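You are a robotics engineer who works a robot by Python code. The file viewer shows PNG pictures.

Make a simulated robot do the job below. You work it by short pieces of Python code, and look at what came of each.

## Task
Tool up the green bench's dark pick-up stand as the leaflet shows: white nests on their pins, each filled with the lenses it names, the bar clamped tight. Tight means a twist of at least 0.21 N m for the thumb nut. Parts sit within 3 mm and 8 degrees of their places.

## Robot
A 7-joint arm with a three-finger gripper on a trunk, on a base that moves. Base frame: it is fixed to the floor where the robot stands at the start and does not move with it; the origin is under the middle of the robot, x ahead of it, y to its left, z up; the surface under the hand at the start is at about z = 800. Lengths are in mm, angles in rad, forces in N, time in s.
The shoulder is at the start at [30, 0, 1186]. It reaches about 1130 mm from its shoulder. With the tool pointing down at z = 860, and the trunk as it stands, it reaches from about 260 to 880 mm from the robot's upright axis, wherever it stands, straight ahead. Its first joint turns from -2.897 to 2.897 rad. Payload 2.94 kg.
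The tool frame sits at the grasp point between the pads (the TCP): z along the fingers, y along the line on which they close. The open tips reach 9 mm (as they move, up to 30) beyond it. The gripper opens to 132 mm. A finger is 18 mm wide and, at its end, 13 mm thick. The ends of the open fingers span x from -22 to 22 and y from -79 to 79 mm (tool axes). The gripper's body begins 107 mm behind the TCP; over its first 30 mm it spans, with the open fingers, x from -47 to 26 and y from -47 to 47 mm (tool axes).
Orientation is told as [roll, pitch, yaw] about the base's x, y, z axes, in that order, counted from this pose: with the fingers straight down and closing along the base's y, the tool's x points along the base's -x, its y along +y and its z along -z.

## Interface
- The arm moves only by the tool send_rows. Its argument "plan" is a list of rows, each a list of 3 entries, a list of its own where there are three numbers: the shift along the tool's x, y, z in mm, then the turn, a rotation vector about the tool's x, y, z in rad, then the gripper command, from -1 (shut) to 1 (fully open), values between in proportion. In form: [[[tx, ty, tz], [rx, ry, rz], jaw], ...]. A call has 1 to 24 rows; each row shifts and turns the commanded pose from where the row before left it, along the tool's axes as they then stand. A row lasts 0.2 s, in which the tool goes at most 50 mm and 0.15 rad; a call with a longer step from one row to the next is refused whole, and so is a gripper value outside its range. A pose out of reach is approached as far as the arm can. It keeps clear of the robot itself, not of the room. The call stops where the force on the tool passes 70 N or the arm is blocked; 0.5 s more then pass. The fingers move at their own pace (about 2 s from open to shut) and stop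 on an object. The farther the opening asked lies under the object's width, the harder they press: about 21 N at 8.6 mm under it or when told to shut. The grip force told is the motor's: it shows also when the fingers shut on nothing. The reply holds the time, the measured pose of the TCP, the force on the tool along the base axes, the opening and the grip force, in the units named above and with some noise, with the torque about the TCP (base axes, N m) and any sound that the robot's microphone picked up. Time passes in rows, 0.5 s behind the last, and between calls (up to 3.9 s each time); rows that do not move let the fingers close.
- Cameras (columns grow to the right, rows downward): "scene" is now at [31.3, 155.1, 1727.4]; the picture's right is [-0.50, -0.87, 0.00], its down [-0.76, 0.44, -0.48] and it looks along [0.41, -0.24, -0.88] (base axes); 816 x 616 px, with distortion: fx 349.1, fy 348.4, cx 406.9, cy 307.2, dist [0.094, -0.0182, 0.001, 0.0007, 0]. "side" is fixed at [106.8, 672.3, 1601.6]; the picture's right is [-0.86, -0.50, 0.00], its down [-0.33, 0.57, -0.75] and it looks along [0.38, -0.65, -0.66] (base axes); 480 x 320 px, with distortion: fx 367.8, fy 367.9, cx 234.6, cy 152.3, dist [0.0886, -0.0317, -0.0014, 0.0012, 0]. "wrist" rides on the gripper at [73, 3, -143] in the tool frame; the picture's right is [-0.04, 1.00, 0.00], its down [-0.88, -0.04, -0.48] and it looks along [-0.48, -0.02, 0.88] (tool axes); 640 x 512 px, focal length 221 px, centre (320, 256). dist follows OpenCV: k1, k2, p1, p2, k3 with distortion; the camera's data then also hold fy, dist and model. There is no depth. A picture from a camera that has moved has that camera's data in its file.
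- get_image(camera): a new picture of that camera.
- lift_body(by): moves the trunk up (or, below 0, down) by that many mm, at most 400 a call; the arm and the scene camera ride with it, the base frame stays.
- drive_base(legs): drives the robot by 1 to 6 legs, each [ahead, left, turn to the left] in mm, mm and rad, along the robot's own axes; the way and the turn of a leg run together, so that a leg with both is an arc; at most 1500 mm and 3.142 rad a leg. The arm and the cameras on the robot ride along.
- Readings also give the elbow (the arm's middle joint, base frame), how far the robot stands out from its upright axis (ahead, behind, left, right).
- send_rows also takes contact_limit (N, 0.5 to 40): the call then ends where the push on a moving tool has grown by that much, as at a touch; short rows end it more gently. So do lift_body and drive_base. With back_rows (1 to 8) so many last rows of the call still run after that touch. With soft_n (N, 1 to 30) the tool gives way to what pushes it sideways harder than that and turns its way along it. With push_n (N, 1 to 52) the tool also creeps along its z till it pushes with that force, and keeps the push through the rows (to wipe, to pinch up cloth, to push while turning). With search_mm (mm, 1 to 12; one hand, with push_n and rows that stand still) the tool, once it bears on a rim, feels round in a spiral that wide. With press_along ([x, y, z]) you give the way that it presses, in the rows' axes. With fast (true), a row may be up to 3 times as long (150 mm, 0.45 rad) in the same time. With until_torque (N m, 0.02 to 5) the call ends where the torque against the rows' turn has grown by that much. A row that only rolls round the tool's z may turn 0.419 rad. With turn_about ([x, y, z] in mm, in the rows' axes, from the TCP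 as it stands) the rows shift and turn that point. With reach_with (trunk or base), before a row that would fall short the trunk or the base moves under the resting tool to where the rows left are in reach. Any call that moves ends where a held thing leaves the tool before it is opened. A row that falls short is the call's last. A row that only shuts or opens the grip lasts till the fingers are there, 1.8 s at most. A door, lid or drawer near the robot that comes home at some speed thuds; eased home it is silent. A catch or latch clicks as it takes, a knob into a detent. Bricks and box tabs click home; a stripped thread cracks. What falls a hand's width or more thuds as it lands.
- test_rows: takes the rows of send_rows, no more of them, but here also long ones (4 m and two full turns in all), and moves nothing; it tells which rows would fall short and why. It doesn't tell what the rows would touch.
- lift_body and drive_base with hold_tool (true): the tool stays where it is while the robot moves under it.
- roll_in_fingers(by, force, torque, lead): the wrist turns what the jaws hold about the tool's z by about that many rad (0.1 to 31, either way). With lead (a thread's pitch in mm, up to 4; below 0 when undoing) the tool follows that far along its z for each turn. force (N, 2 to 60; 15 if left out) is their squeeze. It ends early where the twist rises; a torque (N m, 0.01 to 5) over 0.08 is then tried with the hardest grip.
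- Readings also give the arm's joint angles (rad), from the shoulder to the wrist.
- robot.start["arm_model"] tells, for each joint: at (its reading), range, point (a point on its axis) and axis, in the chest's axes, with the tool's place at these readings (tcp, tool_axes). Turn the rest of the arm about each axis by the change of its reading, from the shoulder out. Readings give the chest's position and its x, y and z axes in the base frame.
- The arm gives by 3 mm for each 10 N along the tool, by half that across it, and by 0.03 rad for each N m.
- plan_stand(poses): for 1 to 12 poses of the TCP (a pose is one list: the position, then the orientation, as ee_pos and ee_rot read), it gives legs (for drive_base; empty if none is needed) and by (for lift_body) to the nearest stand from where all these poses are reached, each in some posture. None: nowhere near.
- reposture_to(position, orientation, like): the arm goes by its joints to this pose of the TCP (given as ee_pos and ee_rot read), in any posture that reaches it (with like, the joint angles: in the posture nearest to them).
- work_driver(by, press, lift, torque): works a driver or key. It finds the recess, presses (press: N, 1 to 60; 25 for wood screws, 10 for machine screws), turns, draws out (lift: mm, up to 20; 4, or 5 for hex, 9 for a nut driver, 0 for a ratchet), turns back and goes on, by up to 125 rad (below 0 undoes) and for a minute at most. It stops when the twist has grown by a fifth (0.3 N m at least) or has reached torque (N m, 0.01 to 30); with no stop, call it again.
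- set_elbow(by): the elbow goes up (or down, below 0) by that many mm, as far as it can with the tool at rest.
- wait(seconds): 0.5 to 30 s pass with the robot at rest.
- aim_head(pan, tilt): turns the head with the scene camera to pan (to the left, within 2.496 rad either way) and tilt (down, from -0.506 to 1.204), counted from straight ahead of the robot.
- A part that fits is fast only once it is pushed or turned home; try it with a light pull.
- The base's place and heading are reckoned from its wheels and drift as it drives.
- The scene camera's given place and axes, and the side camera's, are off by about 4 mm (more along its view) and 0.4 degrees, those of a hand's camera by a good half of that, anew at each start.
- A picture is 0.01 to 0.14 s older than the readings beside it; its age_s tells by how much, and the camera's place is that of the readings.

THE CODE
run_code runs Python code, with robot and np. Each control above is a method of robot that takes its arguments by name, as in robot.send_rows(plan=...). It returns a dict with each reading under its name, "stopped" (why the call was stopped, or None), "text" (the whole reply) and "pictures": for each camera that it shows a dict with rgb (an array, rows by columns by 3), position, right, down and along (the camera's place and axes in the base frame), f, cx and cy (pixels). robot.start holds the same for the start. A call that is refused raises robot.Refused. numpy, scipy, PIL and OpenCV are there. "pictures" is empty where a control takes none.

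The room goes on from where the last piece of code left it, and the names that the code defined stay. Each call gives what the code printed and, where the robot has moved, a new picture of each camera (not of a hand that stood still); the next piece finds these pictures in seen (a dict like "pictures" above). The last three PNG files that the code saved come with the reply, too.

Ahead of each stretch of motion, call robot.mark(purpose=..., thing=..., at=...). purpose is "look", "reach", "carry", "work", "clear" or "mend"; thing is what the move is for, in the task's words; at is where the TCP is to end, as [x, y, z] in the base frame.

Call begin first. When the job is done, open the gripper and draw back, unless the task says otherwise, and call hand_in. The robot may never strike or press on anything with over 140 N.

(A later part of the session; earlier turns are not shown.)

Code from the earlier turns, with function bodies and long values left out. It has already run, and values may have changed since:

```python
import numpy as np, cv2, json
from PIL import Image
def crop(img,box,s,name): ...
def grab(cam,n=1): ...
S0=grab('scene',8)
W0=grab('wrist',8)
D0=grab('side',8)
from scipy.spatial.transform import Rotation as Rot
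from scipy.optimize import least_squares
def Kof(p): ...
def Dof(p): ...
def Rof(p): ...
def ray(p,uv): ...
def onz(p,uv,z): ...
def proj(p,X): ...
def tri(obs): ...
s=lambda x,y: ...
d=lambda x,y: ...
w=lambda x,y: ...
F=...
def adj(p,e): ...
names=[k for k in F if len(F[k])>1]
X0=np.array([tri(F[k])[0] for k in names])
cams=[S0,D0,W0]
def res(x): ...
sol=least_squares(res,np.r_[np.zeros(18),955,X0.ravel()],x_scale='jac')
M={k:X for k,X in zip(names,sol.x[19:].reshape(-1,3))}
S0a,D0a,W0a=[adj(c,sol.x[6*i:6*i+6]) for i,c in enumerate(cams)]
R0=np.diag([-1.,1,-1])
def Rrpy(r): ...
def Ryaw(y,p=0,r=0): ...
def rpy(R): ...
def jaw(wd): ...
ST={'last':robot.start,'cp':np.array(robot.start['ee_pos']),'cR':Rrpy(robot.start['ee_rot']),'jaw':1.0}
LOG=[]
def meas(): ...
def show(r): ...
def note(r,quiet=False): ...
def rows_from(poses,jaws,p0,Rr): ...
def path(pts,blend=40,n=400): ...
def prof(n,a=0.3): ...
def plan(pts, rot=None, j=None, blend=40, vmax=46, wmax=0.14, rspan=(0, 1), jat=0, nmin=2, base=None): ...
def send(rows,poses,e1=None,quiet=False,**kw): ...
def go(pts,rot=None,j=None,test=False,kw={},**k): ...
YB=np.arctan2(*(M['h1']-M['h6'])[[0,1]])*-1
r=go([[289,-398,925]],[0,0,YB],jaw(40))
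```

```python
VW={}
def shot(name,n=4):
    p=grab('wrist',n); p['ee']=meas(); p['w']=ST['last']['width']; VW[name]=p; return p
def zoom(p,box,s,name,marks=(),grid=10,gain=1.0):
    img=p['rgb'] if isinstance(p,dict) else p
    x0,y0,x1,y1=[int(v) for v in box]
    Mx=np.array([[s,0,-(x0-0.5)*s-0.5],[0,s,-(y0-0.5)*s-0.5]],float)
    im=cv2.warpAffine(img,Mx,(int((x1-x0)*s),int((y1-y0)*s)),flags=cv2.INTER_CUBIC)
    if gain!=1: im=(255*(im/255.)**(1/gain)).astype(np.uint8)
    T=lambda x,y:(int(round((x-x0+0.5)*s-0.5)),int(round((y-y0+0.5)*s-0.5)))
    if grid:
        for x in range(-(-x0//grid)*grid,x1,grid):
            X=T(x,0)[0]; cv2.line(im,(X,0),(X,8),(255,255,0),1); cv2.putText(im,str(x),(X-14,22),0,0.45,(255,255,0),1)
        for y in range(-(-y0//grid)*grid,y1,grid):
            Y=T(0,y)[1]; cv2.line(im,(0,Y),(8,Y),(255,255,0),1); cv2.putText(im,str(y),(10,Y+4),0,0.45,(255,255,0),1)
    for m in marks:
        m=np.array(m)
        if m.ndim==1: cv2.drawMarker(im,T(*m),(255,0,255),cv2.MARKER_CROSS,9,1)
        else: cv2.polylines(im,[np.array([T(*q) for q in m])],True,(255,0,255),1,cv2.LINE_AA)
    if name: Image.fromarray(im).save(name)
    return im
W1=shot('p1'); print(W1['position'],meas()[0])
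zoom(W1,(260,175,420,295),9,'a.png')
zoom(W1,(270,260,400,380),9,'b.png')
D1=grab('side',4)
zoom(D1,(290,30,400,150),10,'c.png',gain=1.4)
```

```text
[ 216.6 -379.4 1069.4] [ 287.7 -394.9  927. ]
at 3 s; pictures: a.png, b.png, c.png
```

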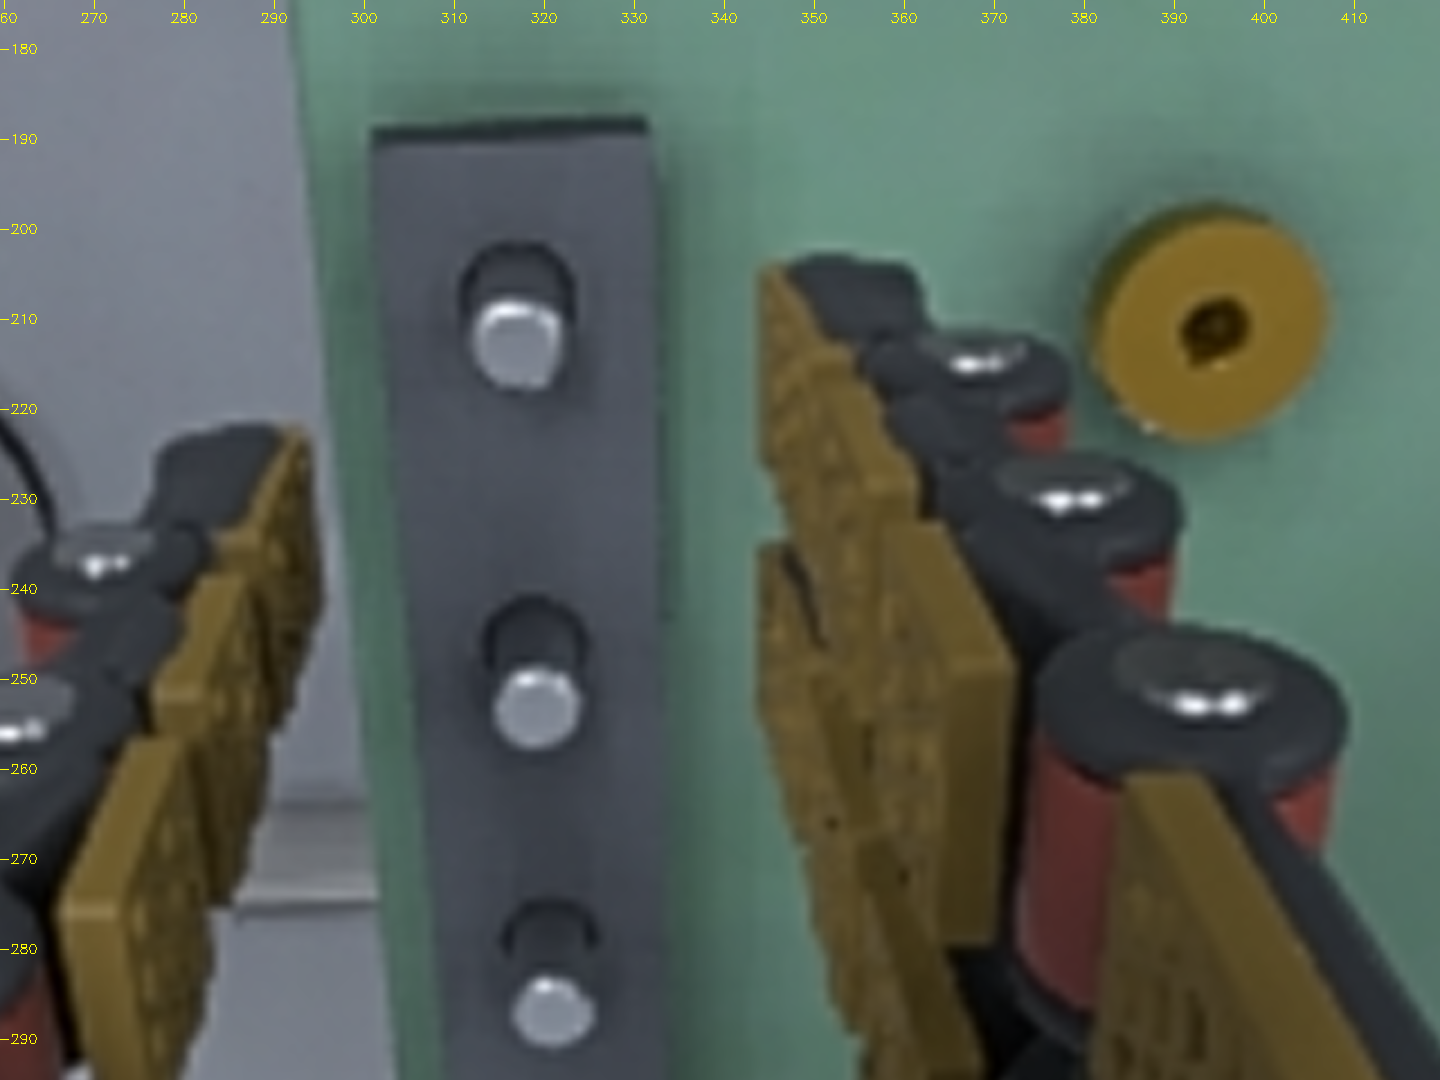

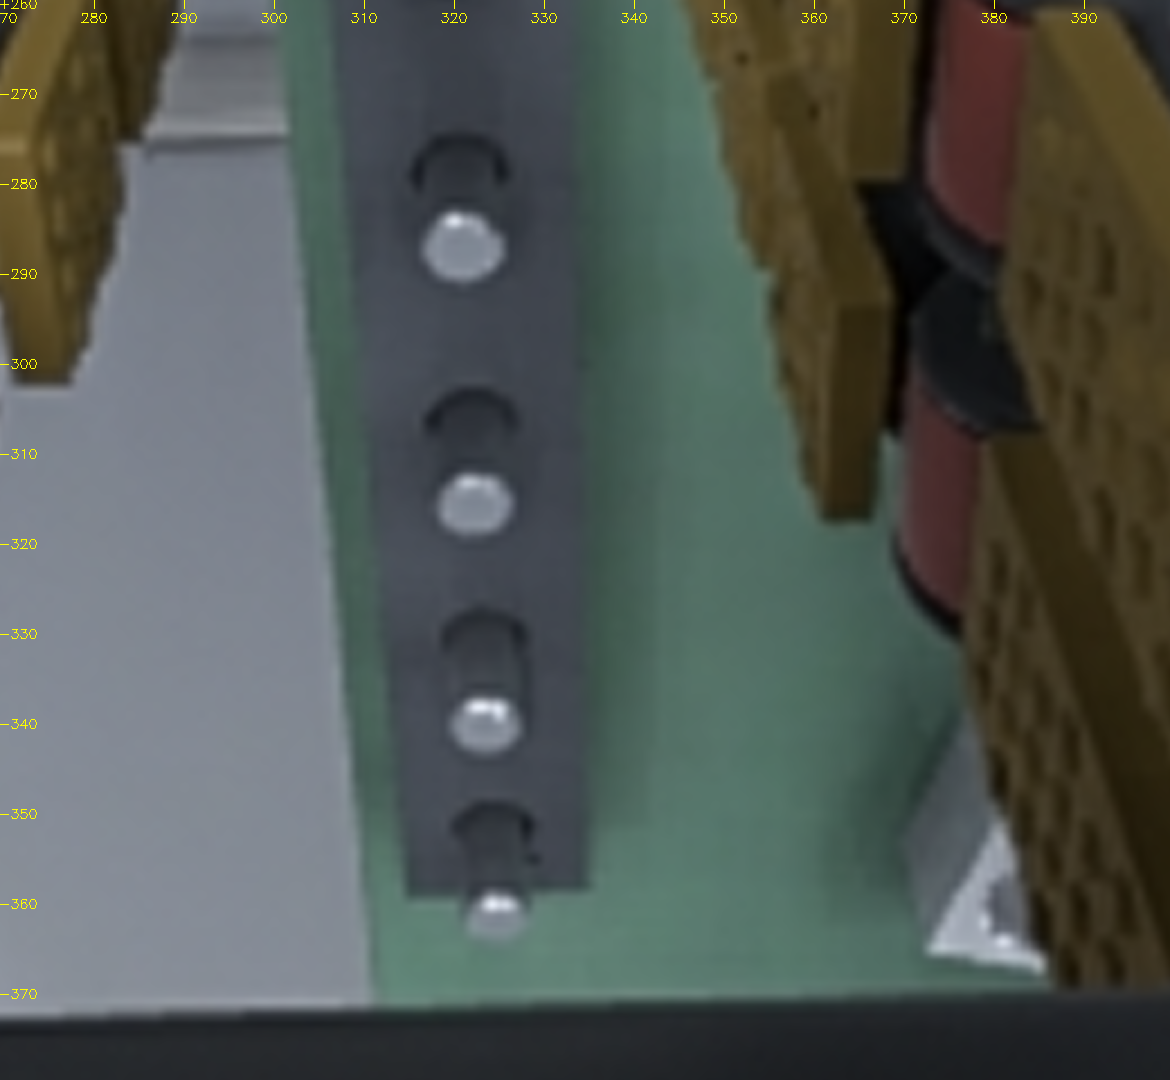

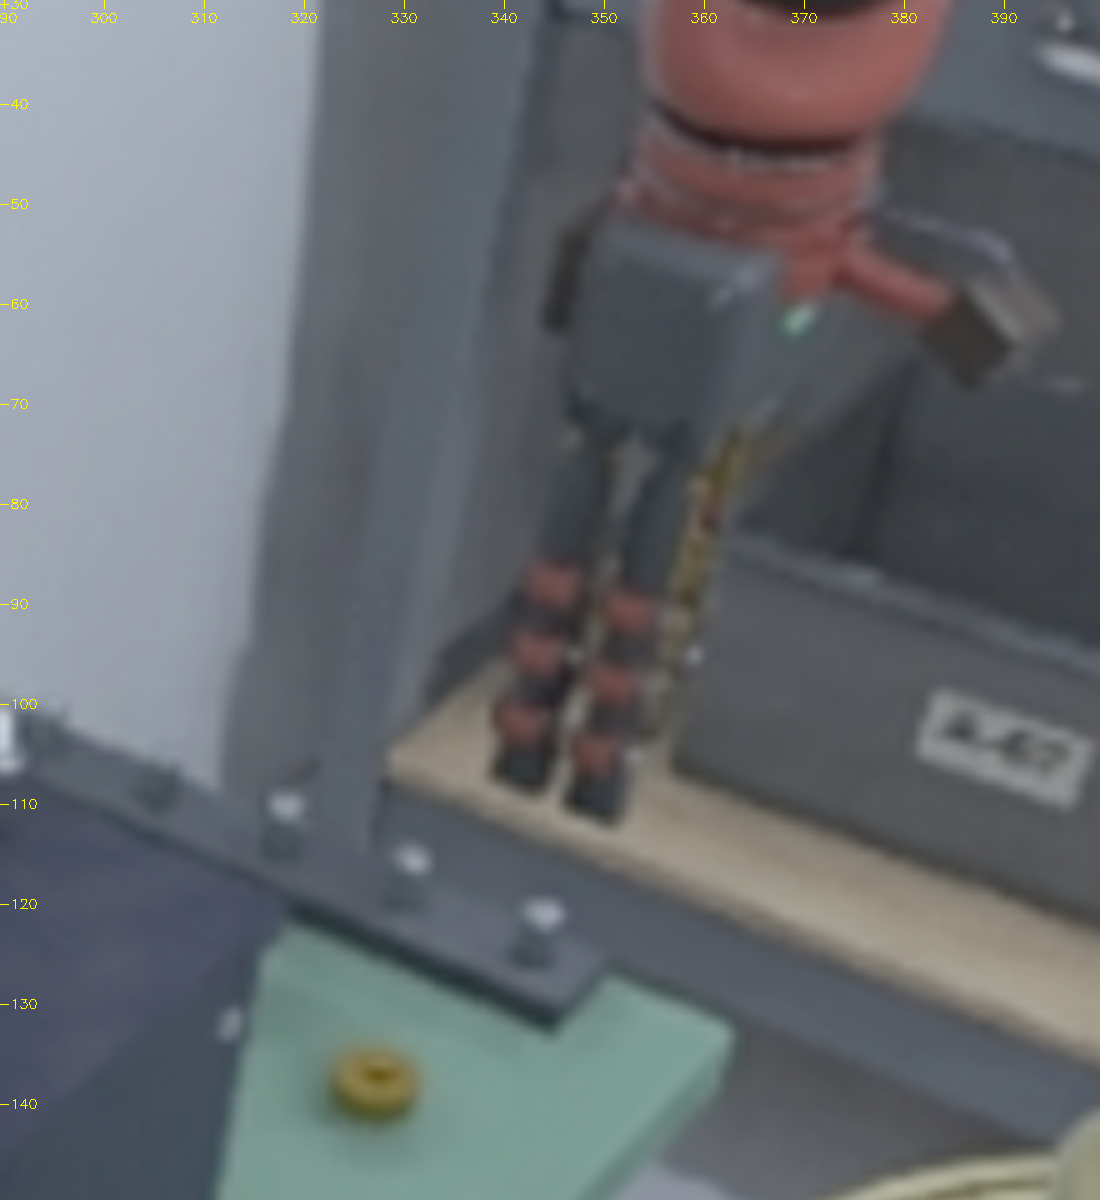

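```python
W0['ee']=(np.array(robot.start['ee_pos']),Rrpy(robot.start['ee_rot'])); VW['w0']=W0
for p in (W0,W1):
    t,R=p['ee']; print(R.T@(p['position']-t), (Rof(p)@R).round(4).tolist())
def toolray(p,uv):
    t,R=p['ee']; o,d_=ray(p,uv); return R.T@(o-t),R.T@d_
def on_tool(p,uv,ax,val):
    o,d_=toolray(p,uv); return o+d_*(val-o[ax])/d_[ax]
for n,uv,y,x in [('thumb front',(293.3,222),-19.8,9),('thumb back',(295.8,241),-19.8,-9),('f1 front',(344,204),19.8,22),('f1 back',(344,226),19.8,4),('f2 front',(344,235.3),19.8,-4),('f2 back',(344,254),19.8,-22)]:
    uv=np.array(uv)+.5
    print(n,on_tool(W1,uv,1,y),on_tool(W1,uv,0,x))
tops1=[(317.2,212.6),(319.2,253.1),(321.0,286.9),(322.3,315.4),(323.6,340.0),(324.7,361.2)]
tops0=[w(120,207),w(111,311),w(103,405),w(97,490),w(90,567),w(84,639)]
for a,b in zip(tops1,tops0):
    print(tri([(W1,np.array(a)+.5),(W0,np.array(b)+.5)]), onz(W1,np.array(a)+.5,835))
print('nut',tri([(W1,(395.2,211.5)),(W0,np.array(w(288,249))+.5)]))
zoom(W0,(280,120,360,265),9,'a.png')
zoom(W1,(430,190,640,420),6,'b.png',gain=1.4)
```

```text
[  74.14    3.83 -141.53] [[-0.0451, 0.999, -0.0023], [-0.879, -0.0408, -0.4751], [-0.4747, -0.0194, 0.88]]
[  72.44    3.23 -142.53] [[-0.0435, 0.9991, 0.0002], [-0.8793, -0.0382, -0.4748], [-0.4744, -0.0208, 0.8801]]
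thumb front [ 14.5  -19.8   21.71] [  9.   -21.99  37.3 ]
thumb back [ -3.18 -19.8   24.72] [ -9.   -21.57  37.6 ]
f1 front [26.5  19.8  23.45] [22.   21.42 39.73]
f1 back [ 9.41 19.8  21.85] [ 4.   21.22 35.97]
f2 front [ 1.77 19.8  21.13] [-4.   21.15 34.49]
f2 back [-14.42  19.8   19.61] [-22.    21.25  33.75]
(array([ 286.53, -396.67,  840.41]), [array([-0.,  0.]), array([ 0., -0.])]) [ 288.19 -397.07  835.  ]
(array([ 335.24, -405.69,  839.24]), [array([-0.1,  0. ]), array([ 0.1, -0. ])]) [ 337.43 -406.05  835.  ]
(array([ 383.95, -414.56,  838.77]), [array([-0.2,  0. ]), array([0.1, 0. ])]) [ 386.68 -414.87  835.  ]
(array([ 432.39, -423.16,  838.42]), [array([ 0.1, -0. ]), array([-0.1, -0. ])]) [ 435.58 -423.93  835.  ]
(array([ 479.96, -431.89,  839.23]), [array([-0.1,  0. ]), array([0., 0.])]) [ 484.8  -432.77  835.  ]
(array([ 529.11, -440.84,  838.35]), [array([-0.1,  0. ]), array([0.1, 0. ])]) [ 533.64 -441.59  835.  ]
nut (array([ 310.61, -310.41,  820.92]), [array([ 0., -0.]), array([-0.,  0.])])
at 3 s; pictures: a.png, b.png
```

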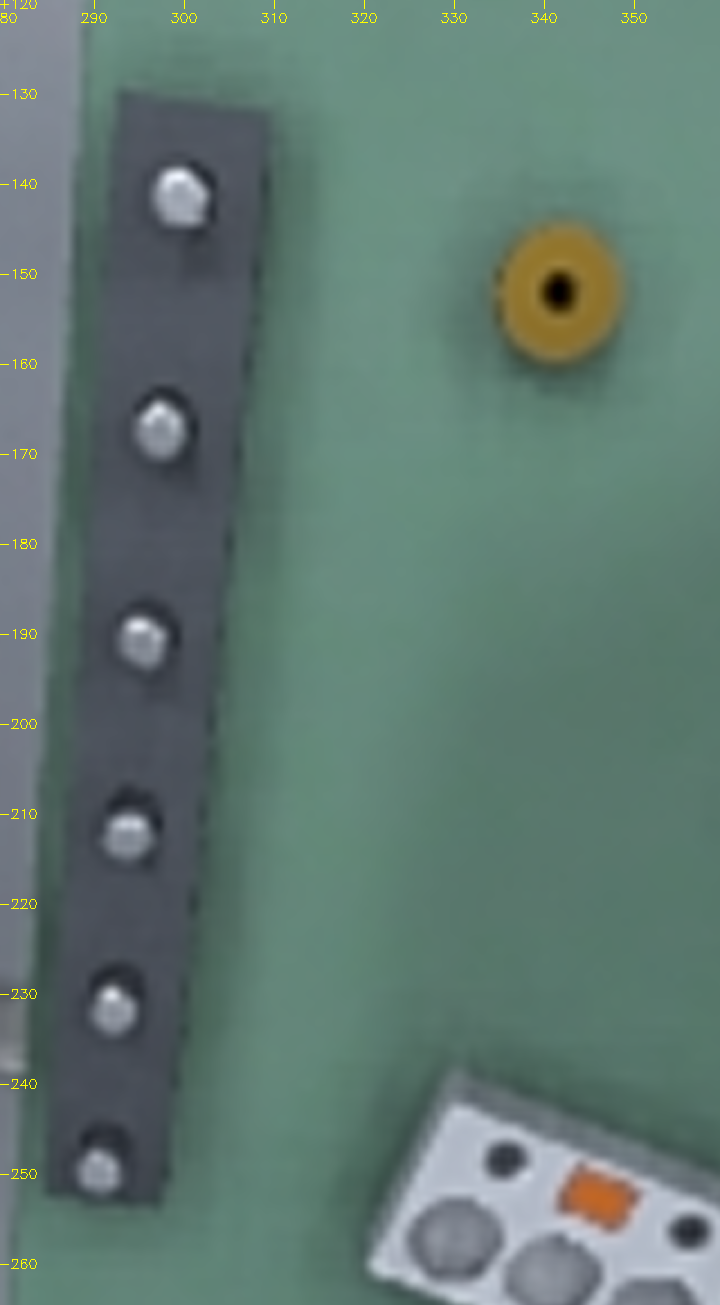

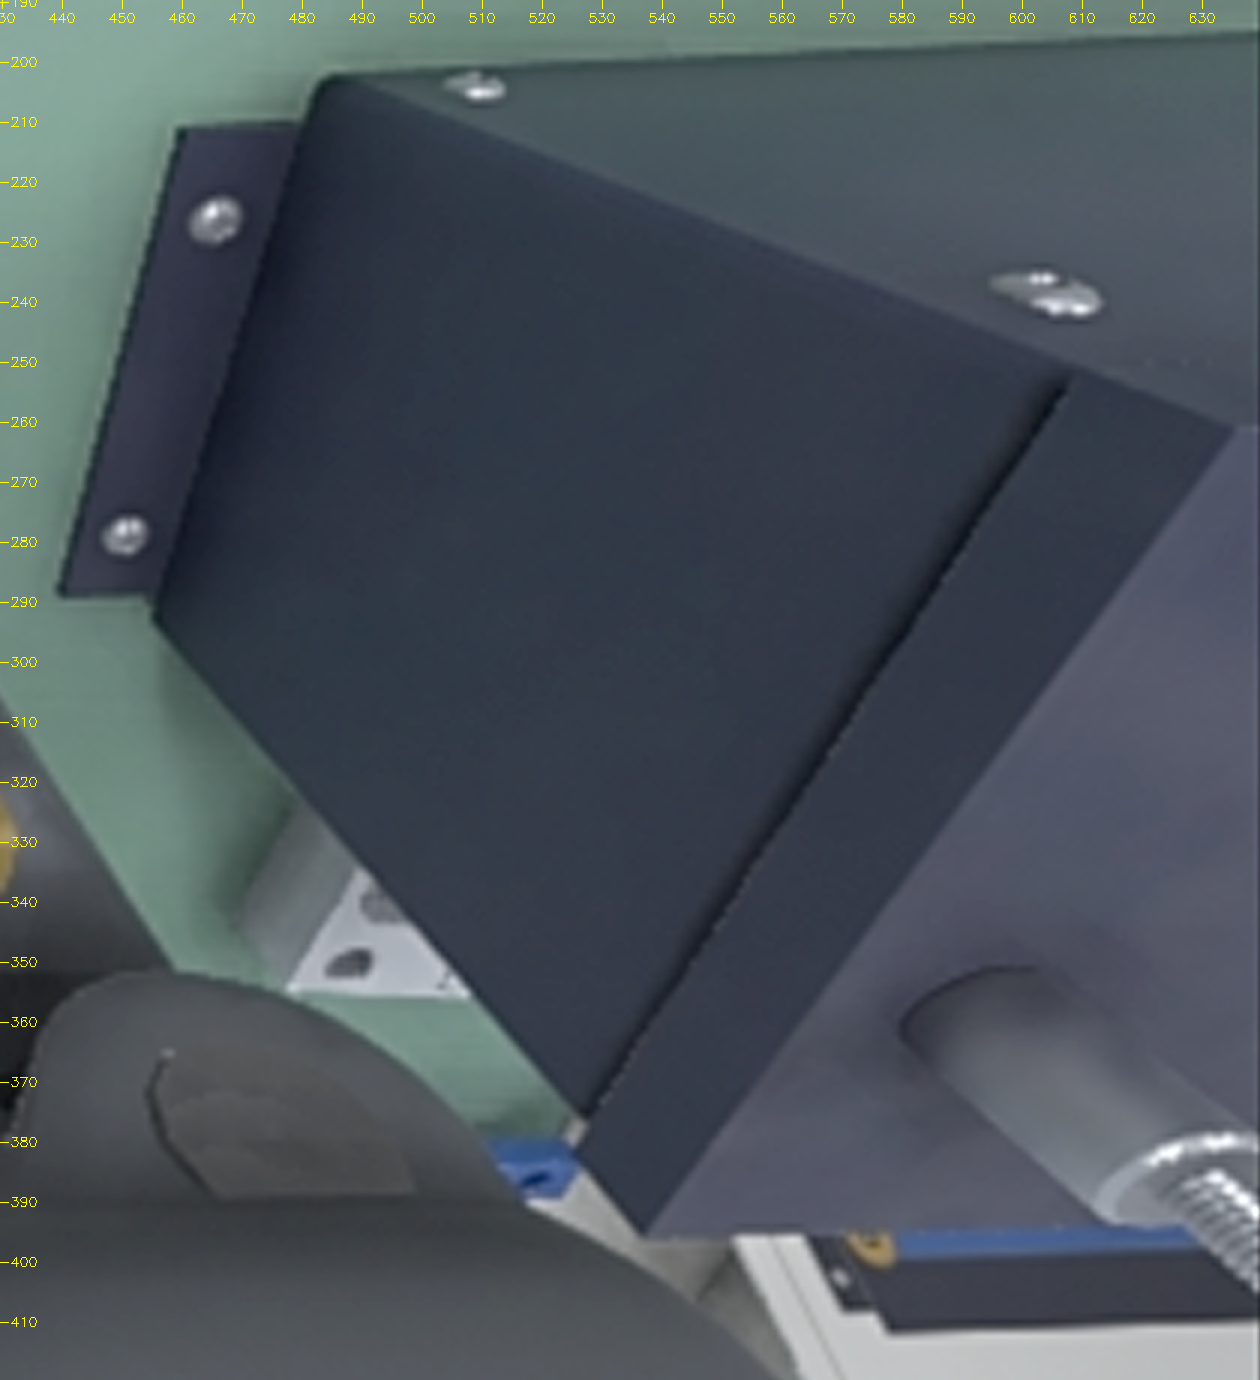

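```python
for i in range(5):
    r=robot.get_image(camera='wrist'); p=r['pictures']['wrist']; print(p['position'],np.array(p['along'])*100,np.array(p['right'])*100,p['age_s'])
print(r['taken'] if not isinstance(r['taken'],dict) else r['taken'].keys())
print(seen['wrist']['position'],seen['wrist']['along'], [a for a in dir(robot) if not a.startswith('_')])
```

```text
[ 216.6 -379.4 1069.4] [ 46.55 -10.14 -87.93] [22.16 97.51  0.49] 0.04
[ 216.6 -379.4 1069.4] [ 46.55 -10.14 -87.93] [22.16 97.51  0.49] 0.04
[ 216.6 -379.4 1069.4] [ 46.55 -10.14 -87.93] [22.16 97.51  0.49] 0.04
[ 216.6 -379.4 1069.4] [ 46.55 -10.14 -87.93] [22.16 97.51  0.49] 0.04
[ 216.6 -379.4 1069.4] [ 46.55 -10.14 -87.93] [22.16 97.51  0.49] 0.04

[ 216.6 -379.4 1069.4] [ 0.47 -0.1  -0.88] ['Refused', 'start']
at 3 s; pictures: none, as the robot has not moved
```

```python
VW['S0']=S0; VW['D0']=D0
OBS={}
def add(name,view,uv,sg=0.35): OBS.setdefault(name,{})[view]=(np.array(uv,float),sg)
for k,o in F.items():
    for p,uv in o:
        add(k,{id(S0):'S0',id(D0):'D0',id(W0):'w0'}[id(p)],uv,0.5)
for i,(a,b) in enumerate(zip(tops1,[(299.6,141.4),(297.4,167.3),(295.4,190.8),(293.8,212.3),(292.1,231.7),(290.6,249.7)])):
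    add('pin%d'%(i+1),'p1',a,0.3); add('pin%d'%(i+1),'w0',b,0.3)
add('nut','p1',(394.7,211.0)); add('nut','w0',(341.6,151.9))
add('benchNR','p1',(290.3,147.3),0.7)
add('topNR','p1',(635.5,261),0.5); add('topFR','p1',(537.5,396.2),0.5); add('topFR','w0',w(478,612),0.7); add('topFR','S0',s(856,324),0.5)
add('stripNR','p1',(301.3,191.2)); add('stripNL','p1',(331.8,189.8)); add('stripFR','p1',(314.8,359.2)); add('stripFL','p1',(335.2,358.2))
add('stripNR','w0',(292.6,129.7),.5); add('stripNL','w0',(309.6,132.0),.5); add('stripFR','w0',(284.7,252.3),.5); add('stripFL','w0',(297.6,253.5),.5)
add('stripNL','D0',(345.2,130.6),.6)
add('screwN','p1',(465.5,226.4)); add('screwF','p1',(450.4,278.9)); add('screwN','w0',w(444,323),.5); add('screwF','w0',w(408,461),.5)
add('barL','p1',(518.7,385.7),0.6)
def iswrist(v): return v[0] not in 'SD'
def wadj(p,e):
    # e: mount error in the camera's own axes
    R=Rof(p); q=dict(p); q['position']=np.array(p['position'])+R.T@e[:3]
    q['right'],q['down'],q['along']=Rot.from_rotvec(e[3:]).as_matrix().T@R; q['cx']=p['cx']-0.5; q['cy']=p['cy']-0.5
    return q
def fproj(p,X):
    c=(np.atleast_2d(X)-p['position'])@np.array([p['right'],p['down'],p['along']]).T
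    x=c[:,0]/c[:,2]; y=c[:,1]/c[:,2]
    if 'dist' in p:
        k1,k2,p1,p2,k3=p['dist']; r2=x*x+y*y; k=1+k1*r2+k2*r2*r2+k3*r2**3
        x,y=x*k+2*p1*x*y+p2*(r2+2*x*x),y*k+p1*(r2+2*y*y)+2*p2*x*y
    return np.c_[p['f']*x+p['cx'],p.get('fy',p['f'])*y+p['cy']]
PLANES={'stand':lambda k:(k[0]=='h' and k[1].isdigit()) or k.startswith('top'),'pins':lambda k:k.startswith('pin'),'strip':lambda k:k.startswith('strip'),'bench':lambda k:k.startswith('bench')}
EXTRA=[]
def BA(vt=0.3,vr=0.001,verbose=True):
    global HE,M,CAM,ZP
    names=[k for k in OBS if len(OBS[k])>1]; views=sorted({v for k in names for v in OBS[k]})
    X0=np.array([M[k] if k in M else tri([(VW[v],o[0]) for v,o in OBS[k].items()])[0] for k in names])
    pl=[q for q in PLANES if any(PLANES[q](k) for k in names)]
    pidx={q:[i for i,k in enumerate(names) if PLANES[q](k)] for q in pl}
    z0=[X0[pidx[q],2].mean() for q in pl]
    byv={v:([i for i,k in enumerate(names) if v in OBS[k]],np.array([OBS[k][v][0] for k in names if v in OBS[k]]),np.array([OBS[k][v][1] for k in names if v in OBS[k]])) for v in views}
    nv=len(views); o1=6+6*nv; o2=o1+len(pl)
    def cams(x):
        return {v:(adj(wadj(VW[v],x[:6]),x[6+6*i:12+6*i]) if iswrist(v) else adj(VW[v],x[6+6*i:12+6*i])) for i,v in enumerate(views)}
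    def res(x):
        C=cams(x); X=x[o2:].reshape(-1,3); r=[x[:3]/np.array([2,2,3]),x[3:6]/0.004]
        for i,v in enumerate(views):
            ii,uv,sg=byv[v]; r.append(((fproj(C[v],X[ii])-uv)/sg[:,None]).ravel())
            a,b=(vt,vr) if iswrist(v) else (4,0.008)
            r+=[x[6+6*i:9+6*i]/a,x[9+6*i:12+6*i]/b]
        for j,q in enumerate(pl): r.append((X[pidx[q],2]-x[o1+j])/0.4)
        for f_ in EXTRA: r.append(np.atleast_1d(f_(x[:6],dict(zip(names,X)),dict(zip(pl,x[o1:o2])))))
        return np.concatenate(r)
    sol=least_squares(res,np.r_[np.zeros(o1),z0,X0.ravel()],x_scale='jac',loss='soft_l1',f_scale=2,max_nfev=30)
    x=sol.x; HE=x[:6]; CAM=cams(x); M.update(dict(zip(names,x[o2:].reshape(-1,3)))); ZP=dict(zip(pl,x[o1:o2]))
    sd=np.sqrt(np.diag(np.linalg.pinv(sol.jac.T@sol.jac)))
    print('cost',round(sol.cost,1),'dof',len(sol.fun)-len(x),'HE',HE[:3],np.degrees(HE[3:]),'sd',sd[:3],np.degrees(sd[3:6]))
    print({q:(round(float(ZP[q]),1),round(float(sd[o1+j]),1)) for j,q in enumerate(pl)})
    for i,v in enumerate(views):
        ii,uv,sg=byv[v]; e=fproj(CAM[v],x[o2:].reshape(-1,3)[ii])-uv
        bad=[(names[ii[k]],e[k].round(1).tolist()) for k in range(len(ii)) if np.linalg.norm(e[k])/sg[k]>3]
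        if verbose: print(' ',v,x[6+6*i:9+6*i],np.degrees(x[9+6*i:12+6*i]),'rms %.2f'%np.sqrt((e**2).mean()),bad)
BA()
for k in M: print(k,M[k])
```

```text
cost 13.8 dof 104 HE [0.2  0.6  1.35] [-0.15 -0.09 -0.04] sd [1.78 1.8  2.41] [0.11 0.14 0.15]
{'stand': (951.6, 2.5), 'pins': (835.8, 2.8), 'strip': (815.9, 3.1), 'bench': (802.1, 3.8)}
  D0 [-1.04 -0.18 -0.57] [ 0.05  0.23 -0.29] rms 0.22 []
  S0 [-1.98 -2.35  1.56] [-0.72  0.26 -0.27] rms 0.16 []
  p1 [-0.06 -0.    0.01] [-0.01  0.01  0.02] rms 0.09 []
  w0 [ 0.07  0.02 -0.01] [ 0.   -0.02 -0.02] rms 0.15 []
h1 [477.04 110.96 951.58]
h2 [466.7   52.27 951.53]
h3 [459.55  12.87 951.58]
h4 [445.95 -62.04 951.55]
h5 [ 437.62 -111.07  951.57]
h6 [ 430.29 -150.7   951.59]
nut [ 313.71 -310.11  816.22]
benchFR [ 826.84 -521.47  802.07]
benchNR [ 222.27 -412.19  802.18]
topNL [398.62 186.39 951.58]
topNR [ 327.34 -204.18  951.18]
topFL [539.24 161.56 951.58]
barR [ 638.57 -458.7   823.43]
barL [ 702.72 -106.11  822.99]
pin1 [ 289.35 -397.55  835.8 ]
pin2 [ 338.28 -406.51  835.81]
pin3 [ 387.26 -415.32  835.81]
pin6 [ 534.12 -442.02  835.78]
orangeTag [ 554.5  -299.07  825.75]
leafTR [ 812.85  -96.27 1064.79]
leafBR [662.66 -71.3  810.28]
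leafTL [ 879.17  316.09 1067.31]
lensA [400.19 279.99 817.61]
lensC [408.8  327.54 816.27]
lensR [588.93 245.79 818.14]
studL [483.77 149.32 990.5 ]
studR [ 421.02 -199.25  991.09]
pin4 [ 436.25 -424.24  835.75]
pin5 [ 485.13 -433.11  835.8 ]
topFR [ 469.12 -229.47  951.8 ]
stripNR [ 267.41 -411.01  815.86]
stripNL [ 273.45 -377.14  815.85]
stripFR [ 551.67 -462.82  815.9 ]
stripFL [ 557.03 -427.72  815.91]
screwN [ 356.43 -222.31  808.29]
screwF [ 434.2  -236.95  809.17]
at 3 s; pictures: none, as the robot has not moved
```

```python
HS=[(W0['ee'],W0),(W1['ee'],W1)]
def nominal():
    t=np.mean([R.T@(p['position']-t_) for (t_,R),p in HS],0)
    Rm=Rot.from_matrix([Rof(p)@R for (t_,R),p in HS]).mean().as_matrix()
    return t,Rm
def tool_of(p):
    t,Rm=nominal(); R=Rof(p).T@Rm; return np.array(p['position'])-R@t,R
def snap(name=None,n=3,pr=True):
    p=grab('wrist',n); p['ee']=meas(); p['w']=ST['last']['width']
    if ST.get('sampled') is not ST['last']:
        HS.append((p['ee'],{k:v for k,v in p.items() if k not in('rgb','flt')})); ST['sampled']=ST['last']
    p['tool']=tool_of(p); ST['tool']=p['tool']
    if name: VW[name]=p
    if pr: print('tool',p['tool'][0],'rpy mrad',rpy(p['tool'][1])*1000,'| aim off',p['tool'][0]-ST['cp'],(rpy(p['tool'][1])-rpy(ST['cR']))*1000)
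    return p
def rebase(): ST['cp']=ST['tool'][0].copy()
ST['sampled']=ST['last']; snap(); rebase()
U=np.array([np.cos(YB),np.sin(YB),0]); V=np.array([-np.sin(YB),np.cos(YB),0]); Z=np.array([0,0,1.])
tgt=np.r_[M['pin1'][:2],853]
robot.mark(purpose='reach',thing='first pin',at=tgt.tolist())
go([tgt],[0,0,YB],jaw(28),vmax=30)
p=snap('p1b'); print(nominal()[0])
zoom(p,(260,175,400,295),9,'a.png',marks=[fproj(wadj(p,HE),M['pin1'])[0],fproj(wadj(p,HE),M['pin2'])[0]])
D=grab('side',4)
zoom(D,(300,70,390,150),12,'b.png',gain=1.4)
```

```text
tool [ 288.44 -395.46  927.49] rpy mrad [   3.77   -1.82 -179.19] | aim off [-0.56  2.54  2.49] [ 3.77 -1.82 -2.45]
t 4.1 pos [286.7, -397.0, 852.7] rot [0.007, 0.002, -0.181] F [-0.6, 0.1, 0.2] T [0.01, 0.01, -0.01] w 27.6 ff 0.0 stop None
   > joints allow a turn about the tool's z of: [3.84, -2.094]
tool [ 287.7  -397.03  853.86] rpy mrad [   6.15    1.74 -180.25] | aim off [-1.65  0.52  0.86] [ 6.15  1.74 -3.51]
[  72.82    3.64 -142.6 ]
at 4 s; pictures: scene, wrist, side, a.png, b.png
```

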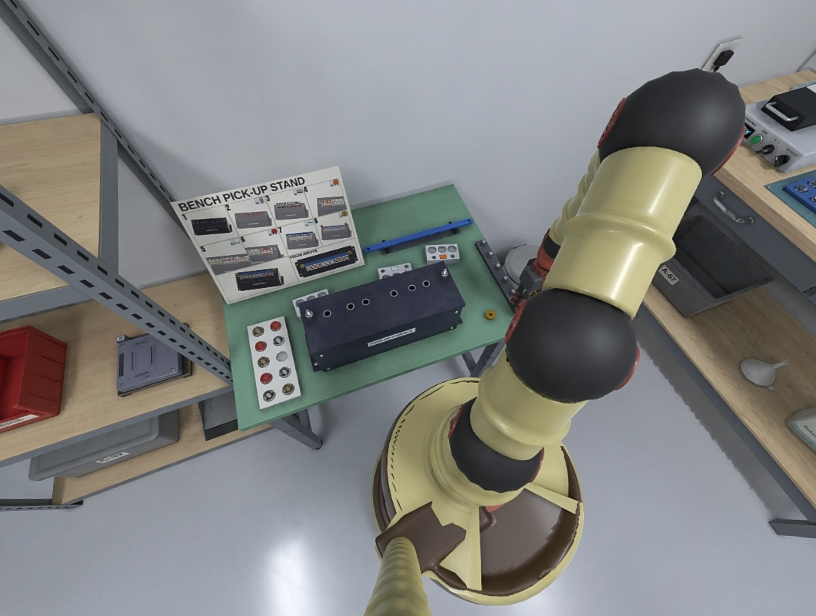

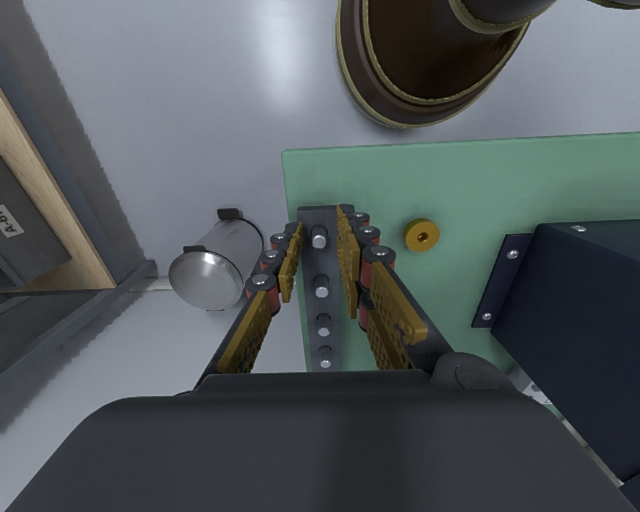

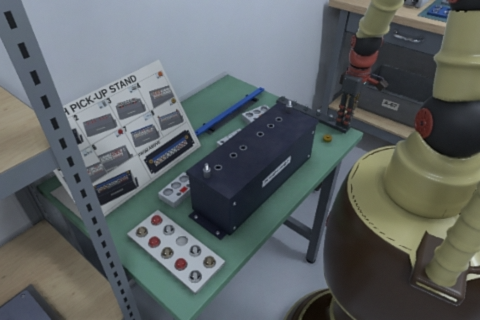

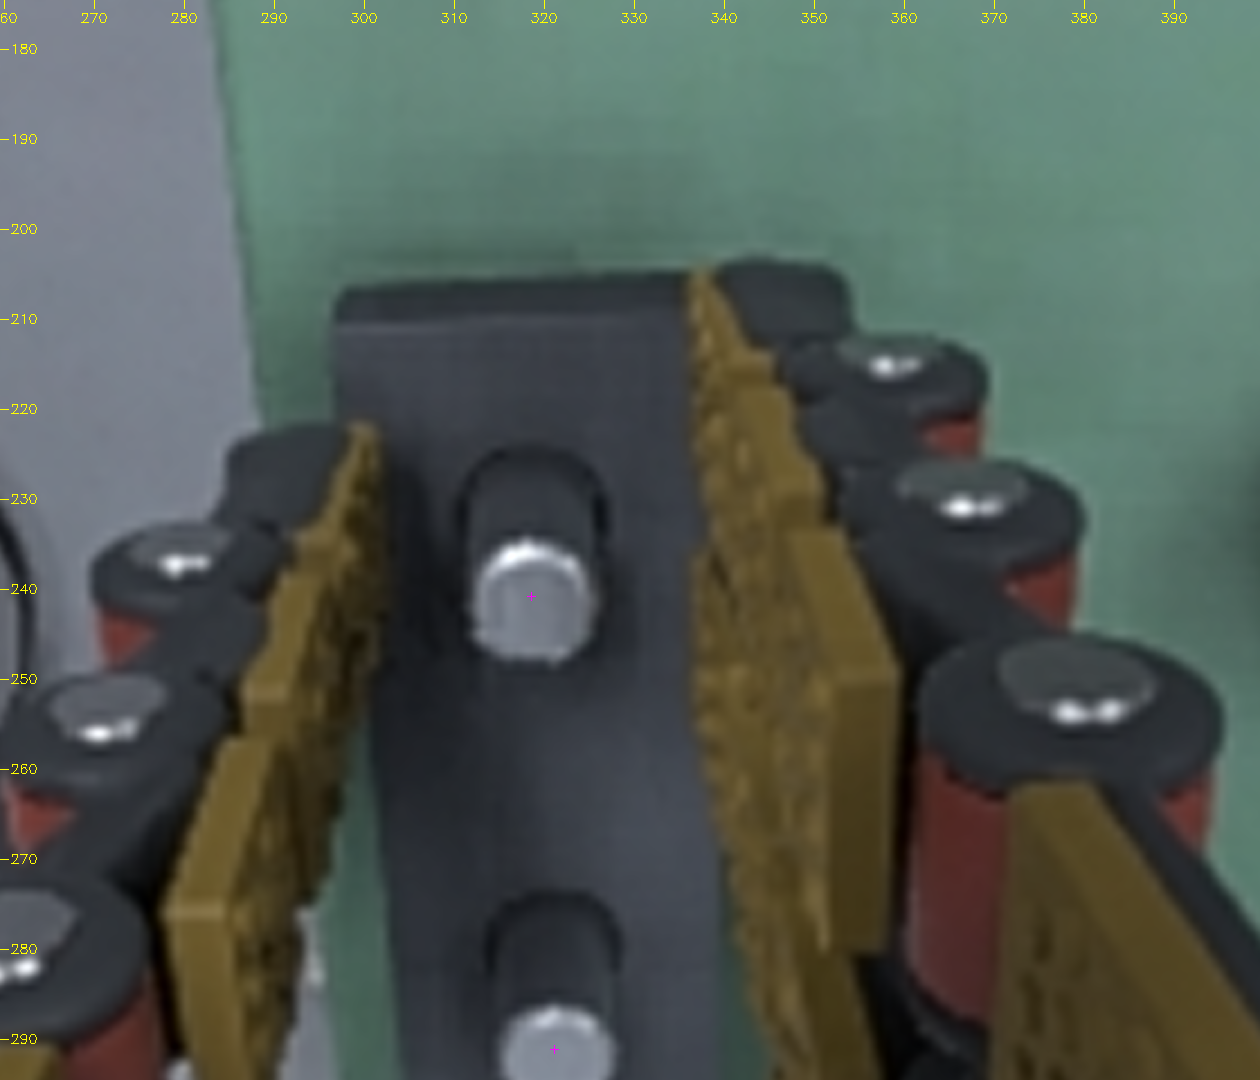

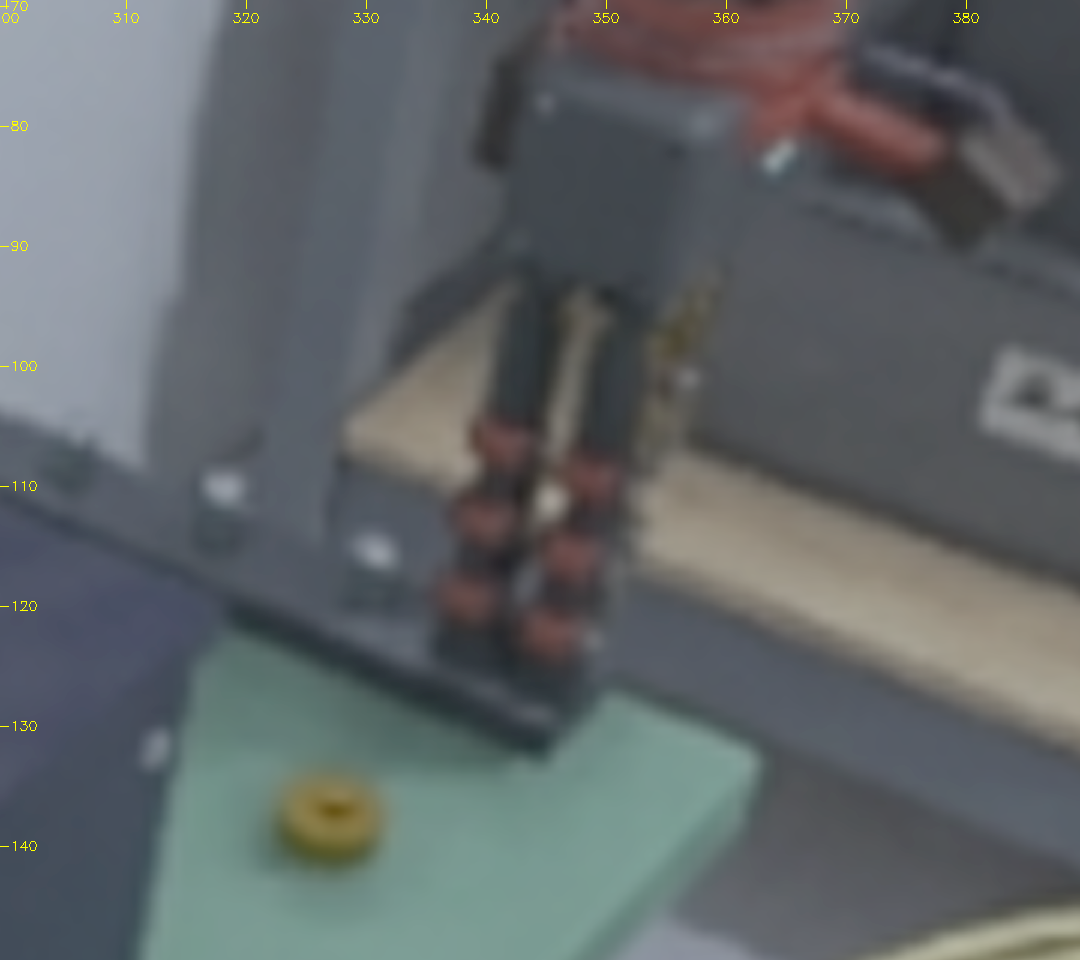

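```python
add('pin1','p1b',(318.7,241.4),.3); add('pin2','p1b',(321.5,291.8),.4)
zoom(VW['p1b'],(290,270,350,375),8,'c.png')
t,R=tool_of(W1)
def box(x0,x1,y0,y1,z): return np.array([[x0,y0,z],[x1,y0,z],[x1,y1,z],[x0,y1,z]])
ims=[]
for zt in (18,24,30):
    mk=[fproj(CAM['D0'],box(a,b,20,33,zt)@R.T+t) for a,b in((4,22),(-22,-4))]
    ims.append(zoom(D1,(332,92,362,120),16,None,marks=mk,gain=1.3))
Image.fromarray(np.hstack(ims)).save('a.png')
p=VW['p1b']; t,R=p['tool']; q=wadj(p,HE); ims=[]
for zt in (18,24,30):
    mk=[fproj(q,box(a,b,c,e,zt)@R.T+t) for a,b,c,e in((4,22,13.8,26.8),(-22,-4,13.8,26.8),(-9,9,-13.8,-26.8))]
    ims.append(zoom(p,(280,195,360,270),6,None,marks=mk,gain=1.3))
Image.fromarray(np.hstack(ims)).save('b.png')
```

```text
at 4 s; pictures: c.png, a.png, b.png
```

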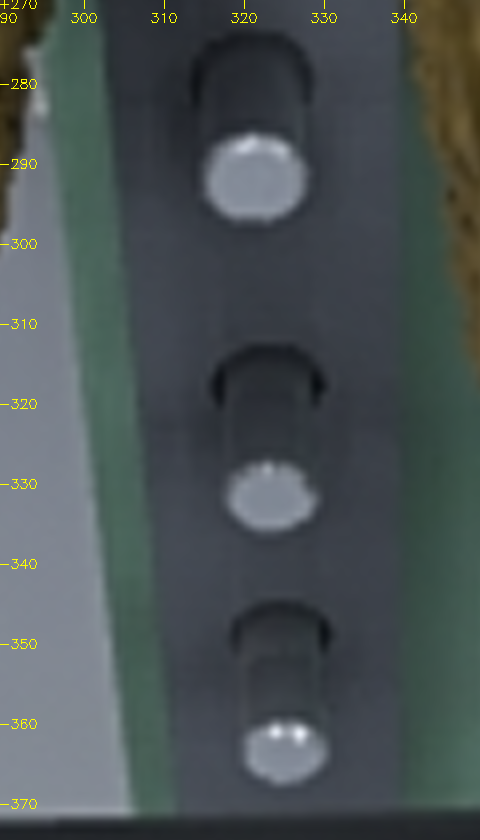

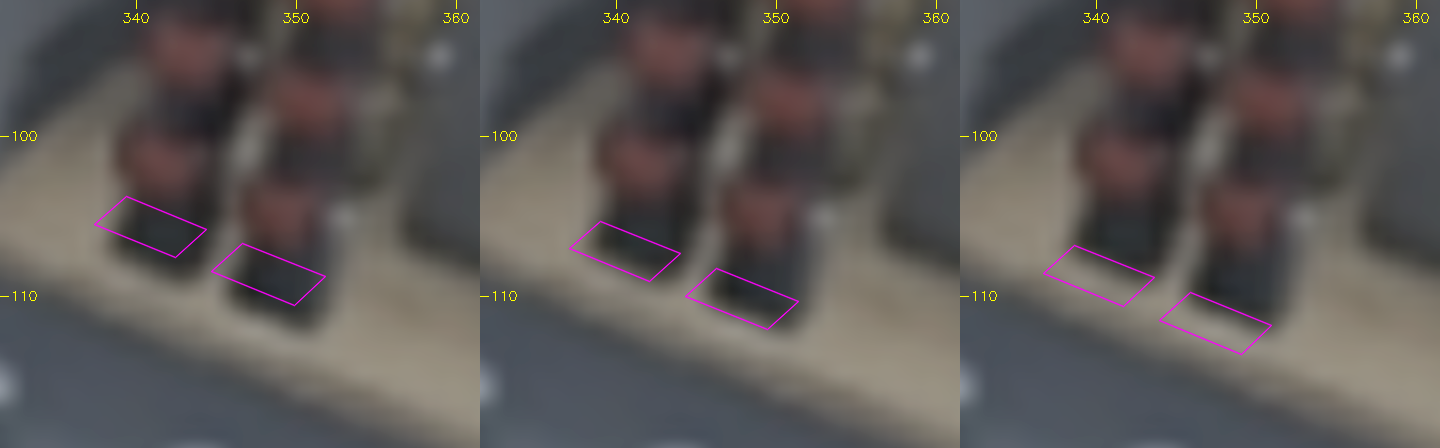

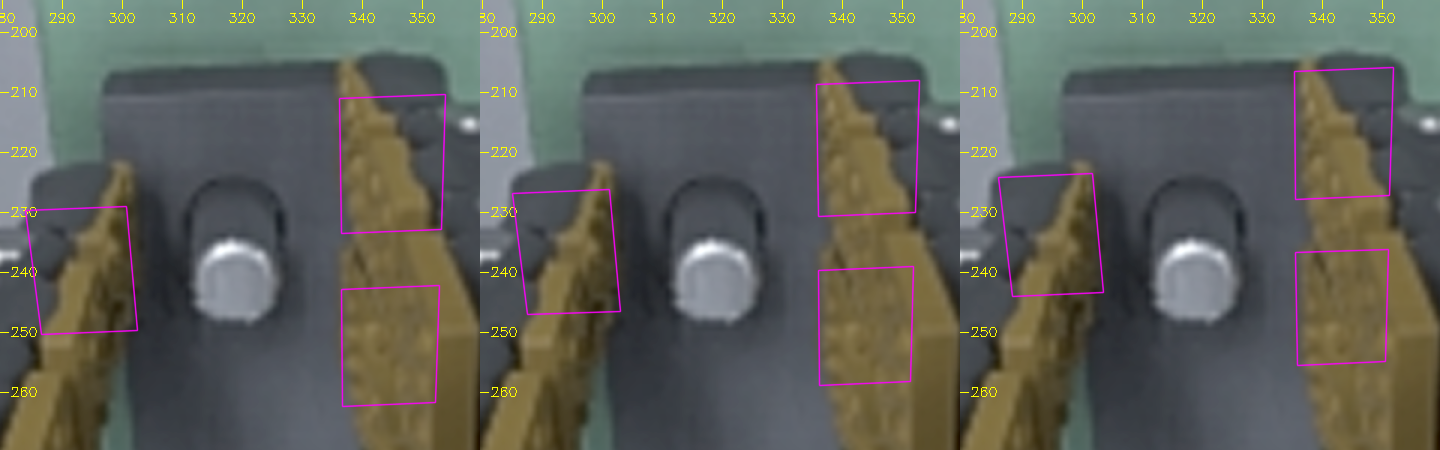

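```python
add('pin3','p1b',(323.4,331.6),.3); add('pin4','p1b',(325.1,363.5),.3); add('pin2','p1b',(321.4,291.8),.3)
add('stripNR','p1b',(296.6,210.6),.5)
def toolcam(he):
    t,Rm=nominal(); p=dict(position=t,right=Rm[0],down=Rm[1],along=Rm[2],f=W0['f'],cx=320.,cy=256.); return wadj(p,he)
ZT=29.0
def fing(he,X,zp):
    q=toolcam(he); r=[]
    for wd,a,b in((27.6,(301.9,231.7),(336.3,230.5)),(39.6,(294.6,231.5),(344,230.6))):
        uv=fproj(q,np.array([[0,-wd/2,ZT],[0,wd/2,ZT]]))
        r+=list(((uv-np.array([a,b]))/0.8).ravel())
    return np.array(r)
EXTRA[:]=[fing]
BA()
print(toolcam(HE)['position'], fing(HE,0,0)*.8)
for k in ['pin%d'%i for i in range(1,7)]+['h%d'%i for i in range(1,7)]: print(k,M[k])
```

```text
cost 17.9 dof 122 HE [0.01 2.22 3.58] [-0.15 -0.07 -0.12] sd [0.51 0.5  2.19] [0.09 0.13 0.14]
{'stand': (950.5, 2.2), 'pins': (835.5, 2.3), 'strip': (815.1, 2.7), 'bench': (801.6, 3.4)}
  D0 [-0.41 -0.97 -1.55] [ 0.03  0.23 -0.2 ] rms 0.22 []
  S0 [-0.46 -3.23  0.35] [-0.74  0.26 -0.18] rms 0.16 []
  p1 [-0.    0.05  0.14] [-0.   -0.01  0.03] rms 0.10 []
  p1b [-0.02  0.01 -0.16] [ 0.01  0.02 -0.01] rms 0.14 []
  w0 [ 0.03 -0.04  0.02] [-0.   -0.01 -0.02] rms 0.16 []
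[  69.17    3.5  -140.5 ] [ 0.52  0.11 -0.41 -0.01  0.57  0.59 -0.81 -0.39]
pin1 [ 291.7  -398.13  835.5 ]
pin2 [ 340.57 -406.89  835.54]
pin3 [ 389.52 -415.68  835.58]
pin4 [ 438.4  -424.45  835.51]
pin5 [ 487.12 -433.28  835.5 ]
pin6 [ 536.07 -442.1   835.47]
h1 [478.66 110.35 950.56]
h2 [468.4   51.67 950.52]
h3 [461.3   12.28 950.58]
h4 [447.81 -62.6  950.55]
h5 [ 439.6  -111.72  950.56]
h6 [ 432.34 -151.37  950.58]
at 4 s; pictures: none, as the robot has not moved
```

```python
rebase()
tgt=np.r_[M['pin1'][:2],849.8]
robot.mark(purpose='reach',thing='first pin',at=tgt.tolist())
rows,poses,e1=plan([tgt],[-0.005,0,YB+0.003],None)
rows.append([[0,0,0],[0,0,0],-1.0])
send(rows,poses,e1)
p=snap('p1c')
zoom(p,(270,185,380,285),10,'a.png',marks=[fproj(wadj(p,HE),M['pin1'])[0]],gain=1.3)
```

```text
t 6.0 pos [292.3, -399.1, 847.7] rot [-0.003, 0.003, -0.174] F [-0.2, 0.3, 0.2] T [-0.02, 0.02, 0.03] w 10.2 ff 20.8 stop None
   > joints allow a turn about the tool's z of: [3.665, -2.094]
tool [ 291.76 -399.51  848.38] rpy mrad [  -3.33    1.91 -174.11] | aim off [ 0.06 -1.39 -1.42] [ 1.67  1.91 -0.38]
at 6 s; pictures: scene, wrist, side, a.png
```

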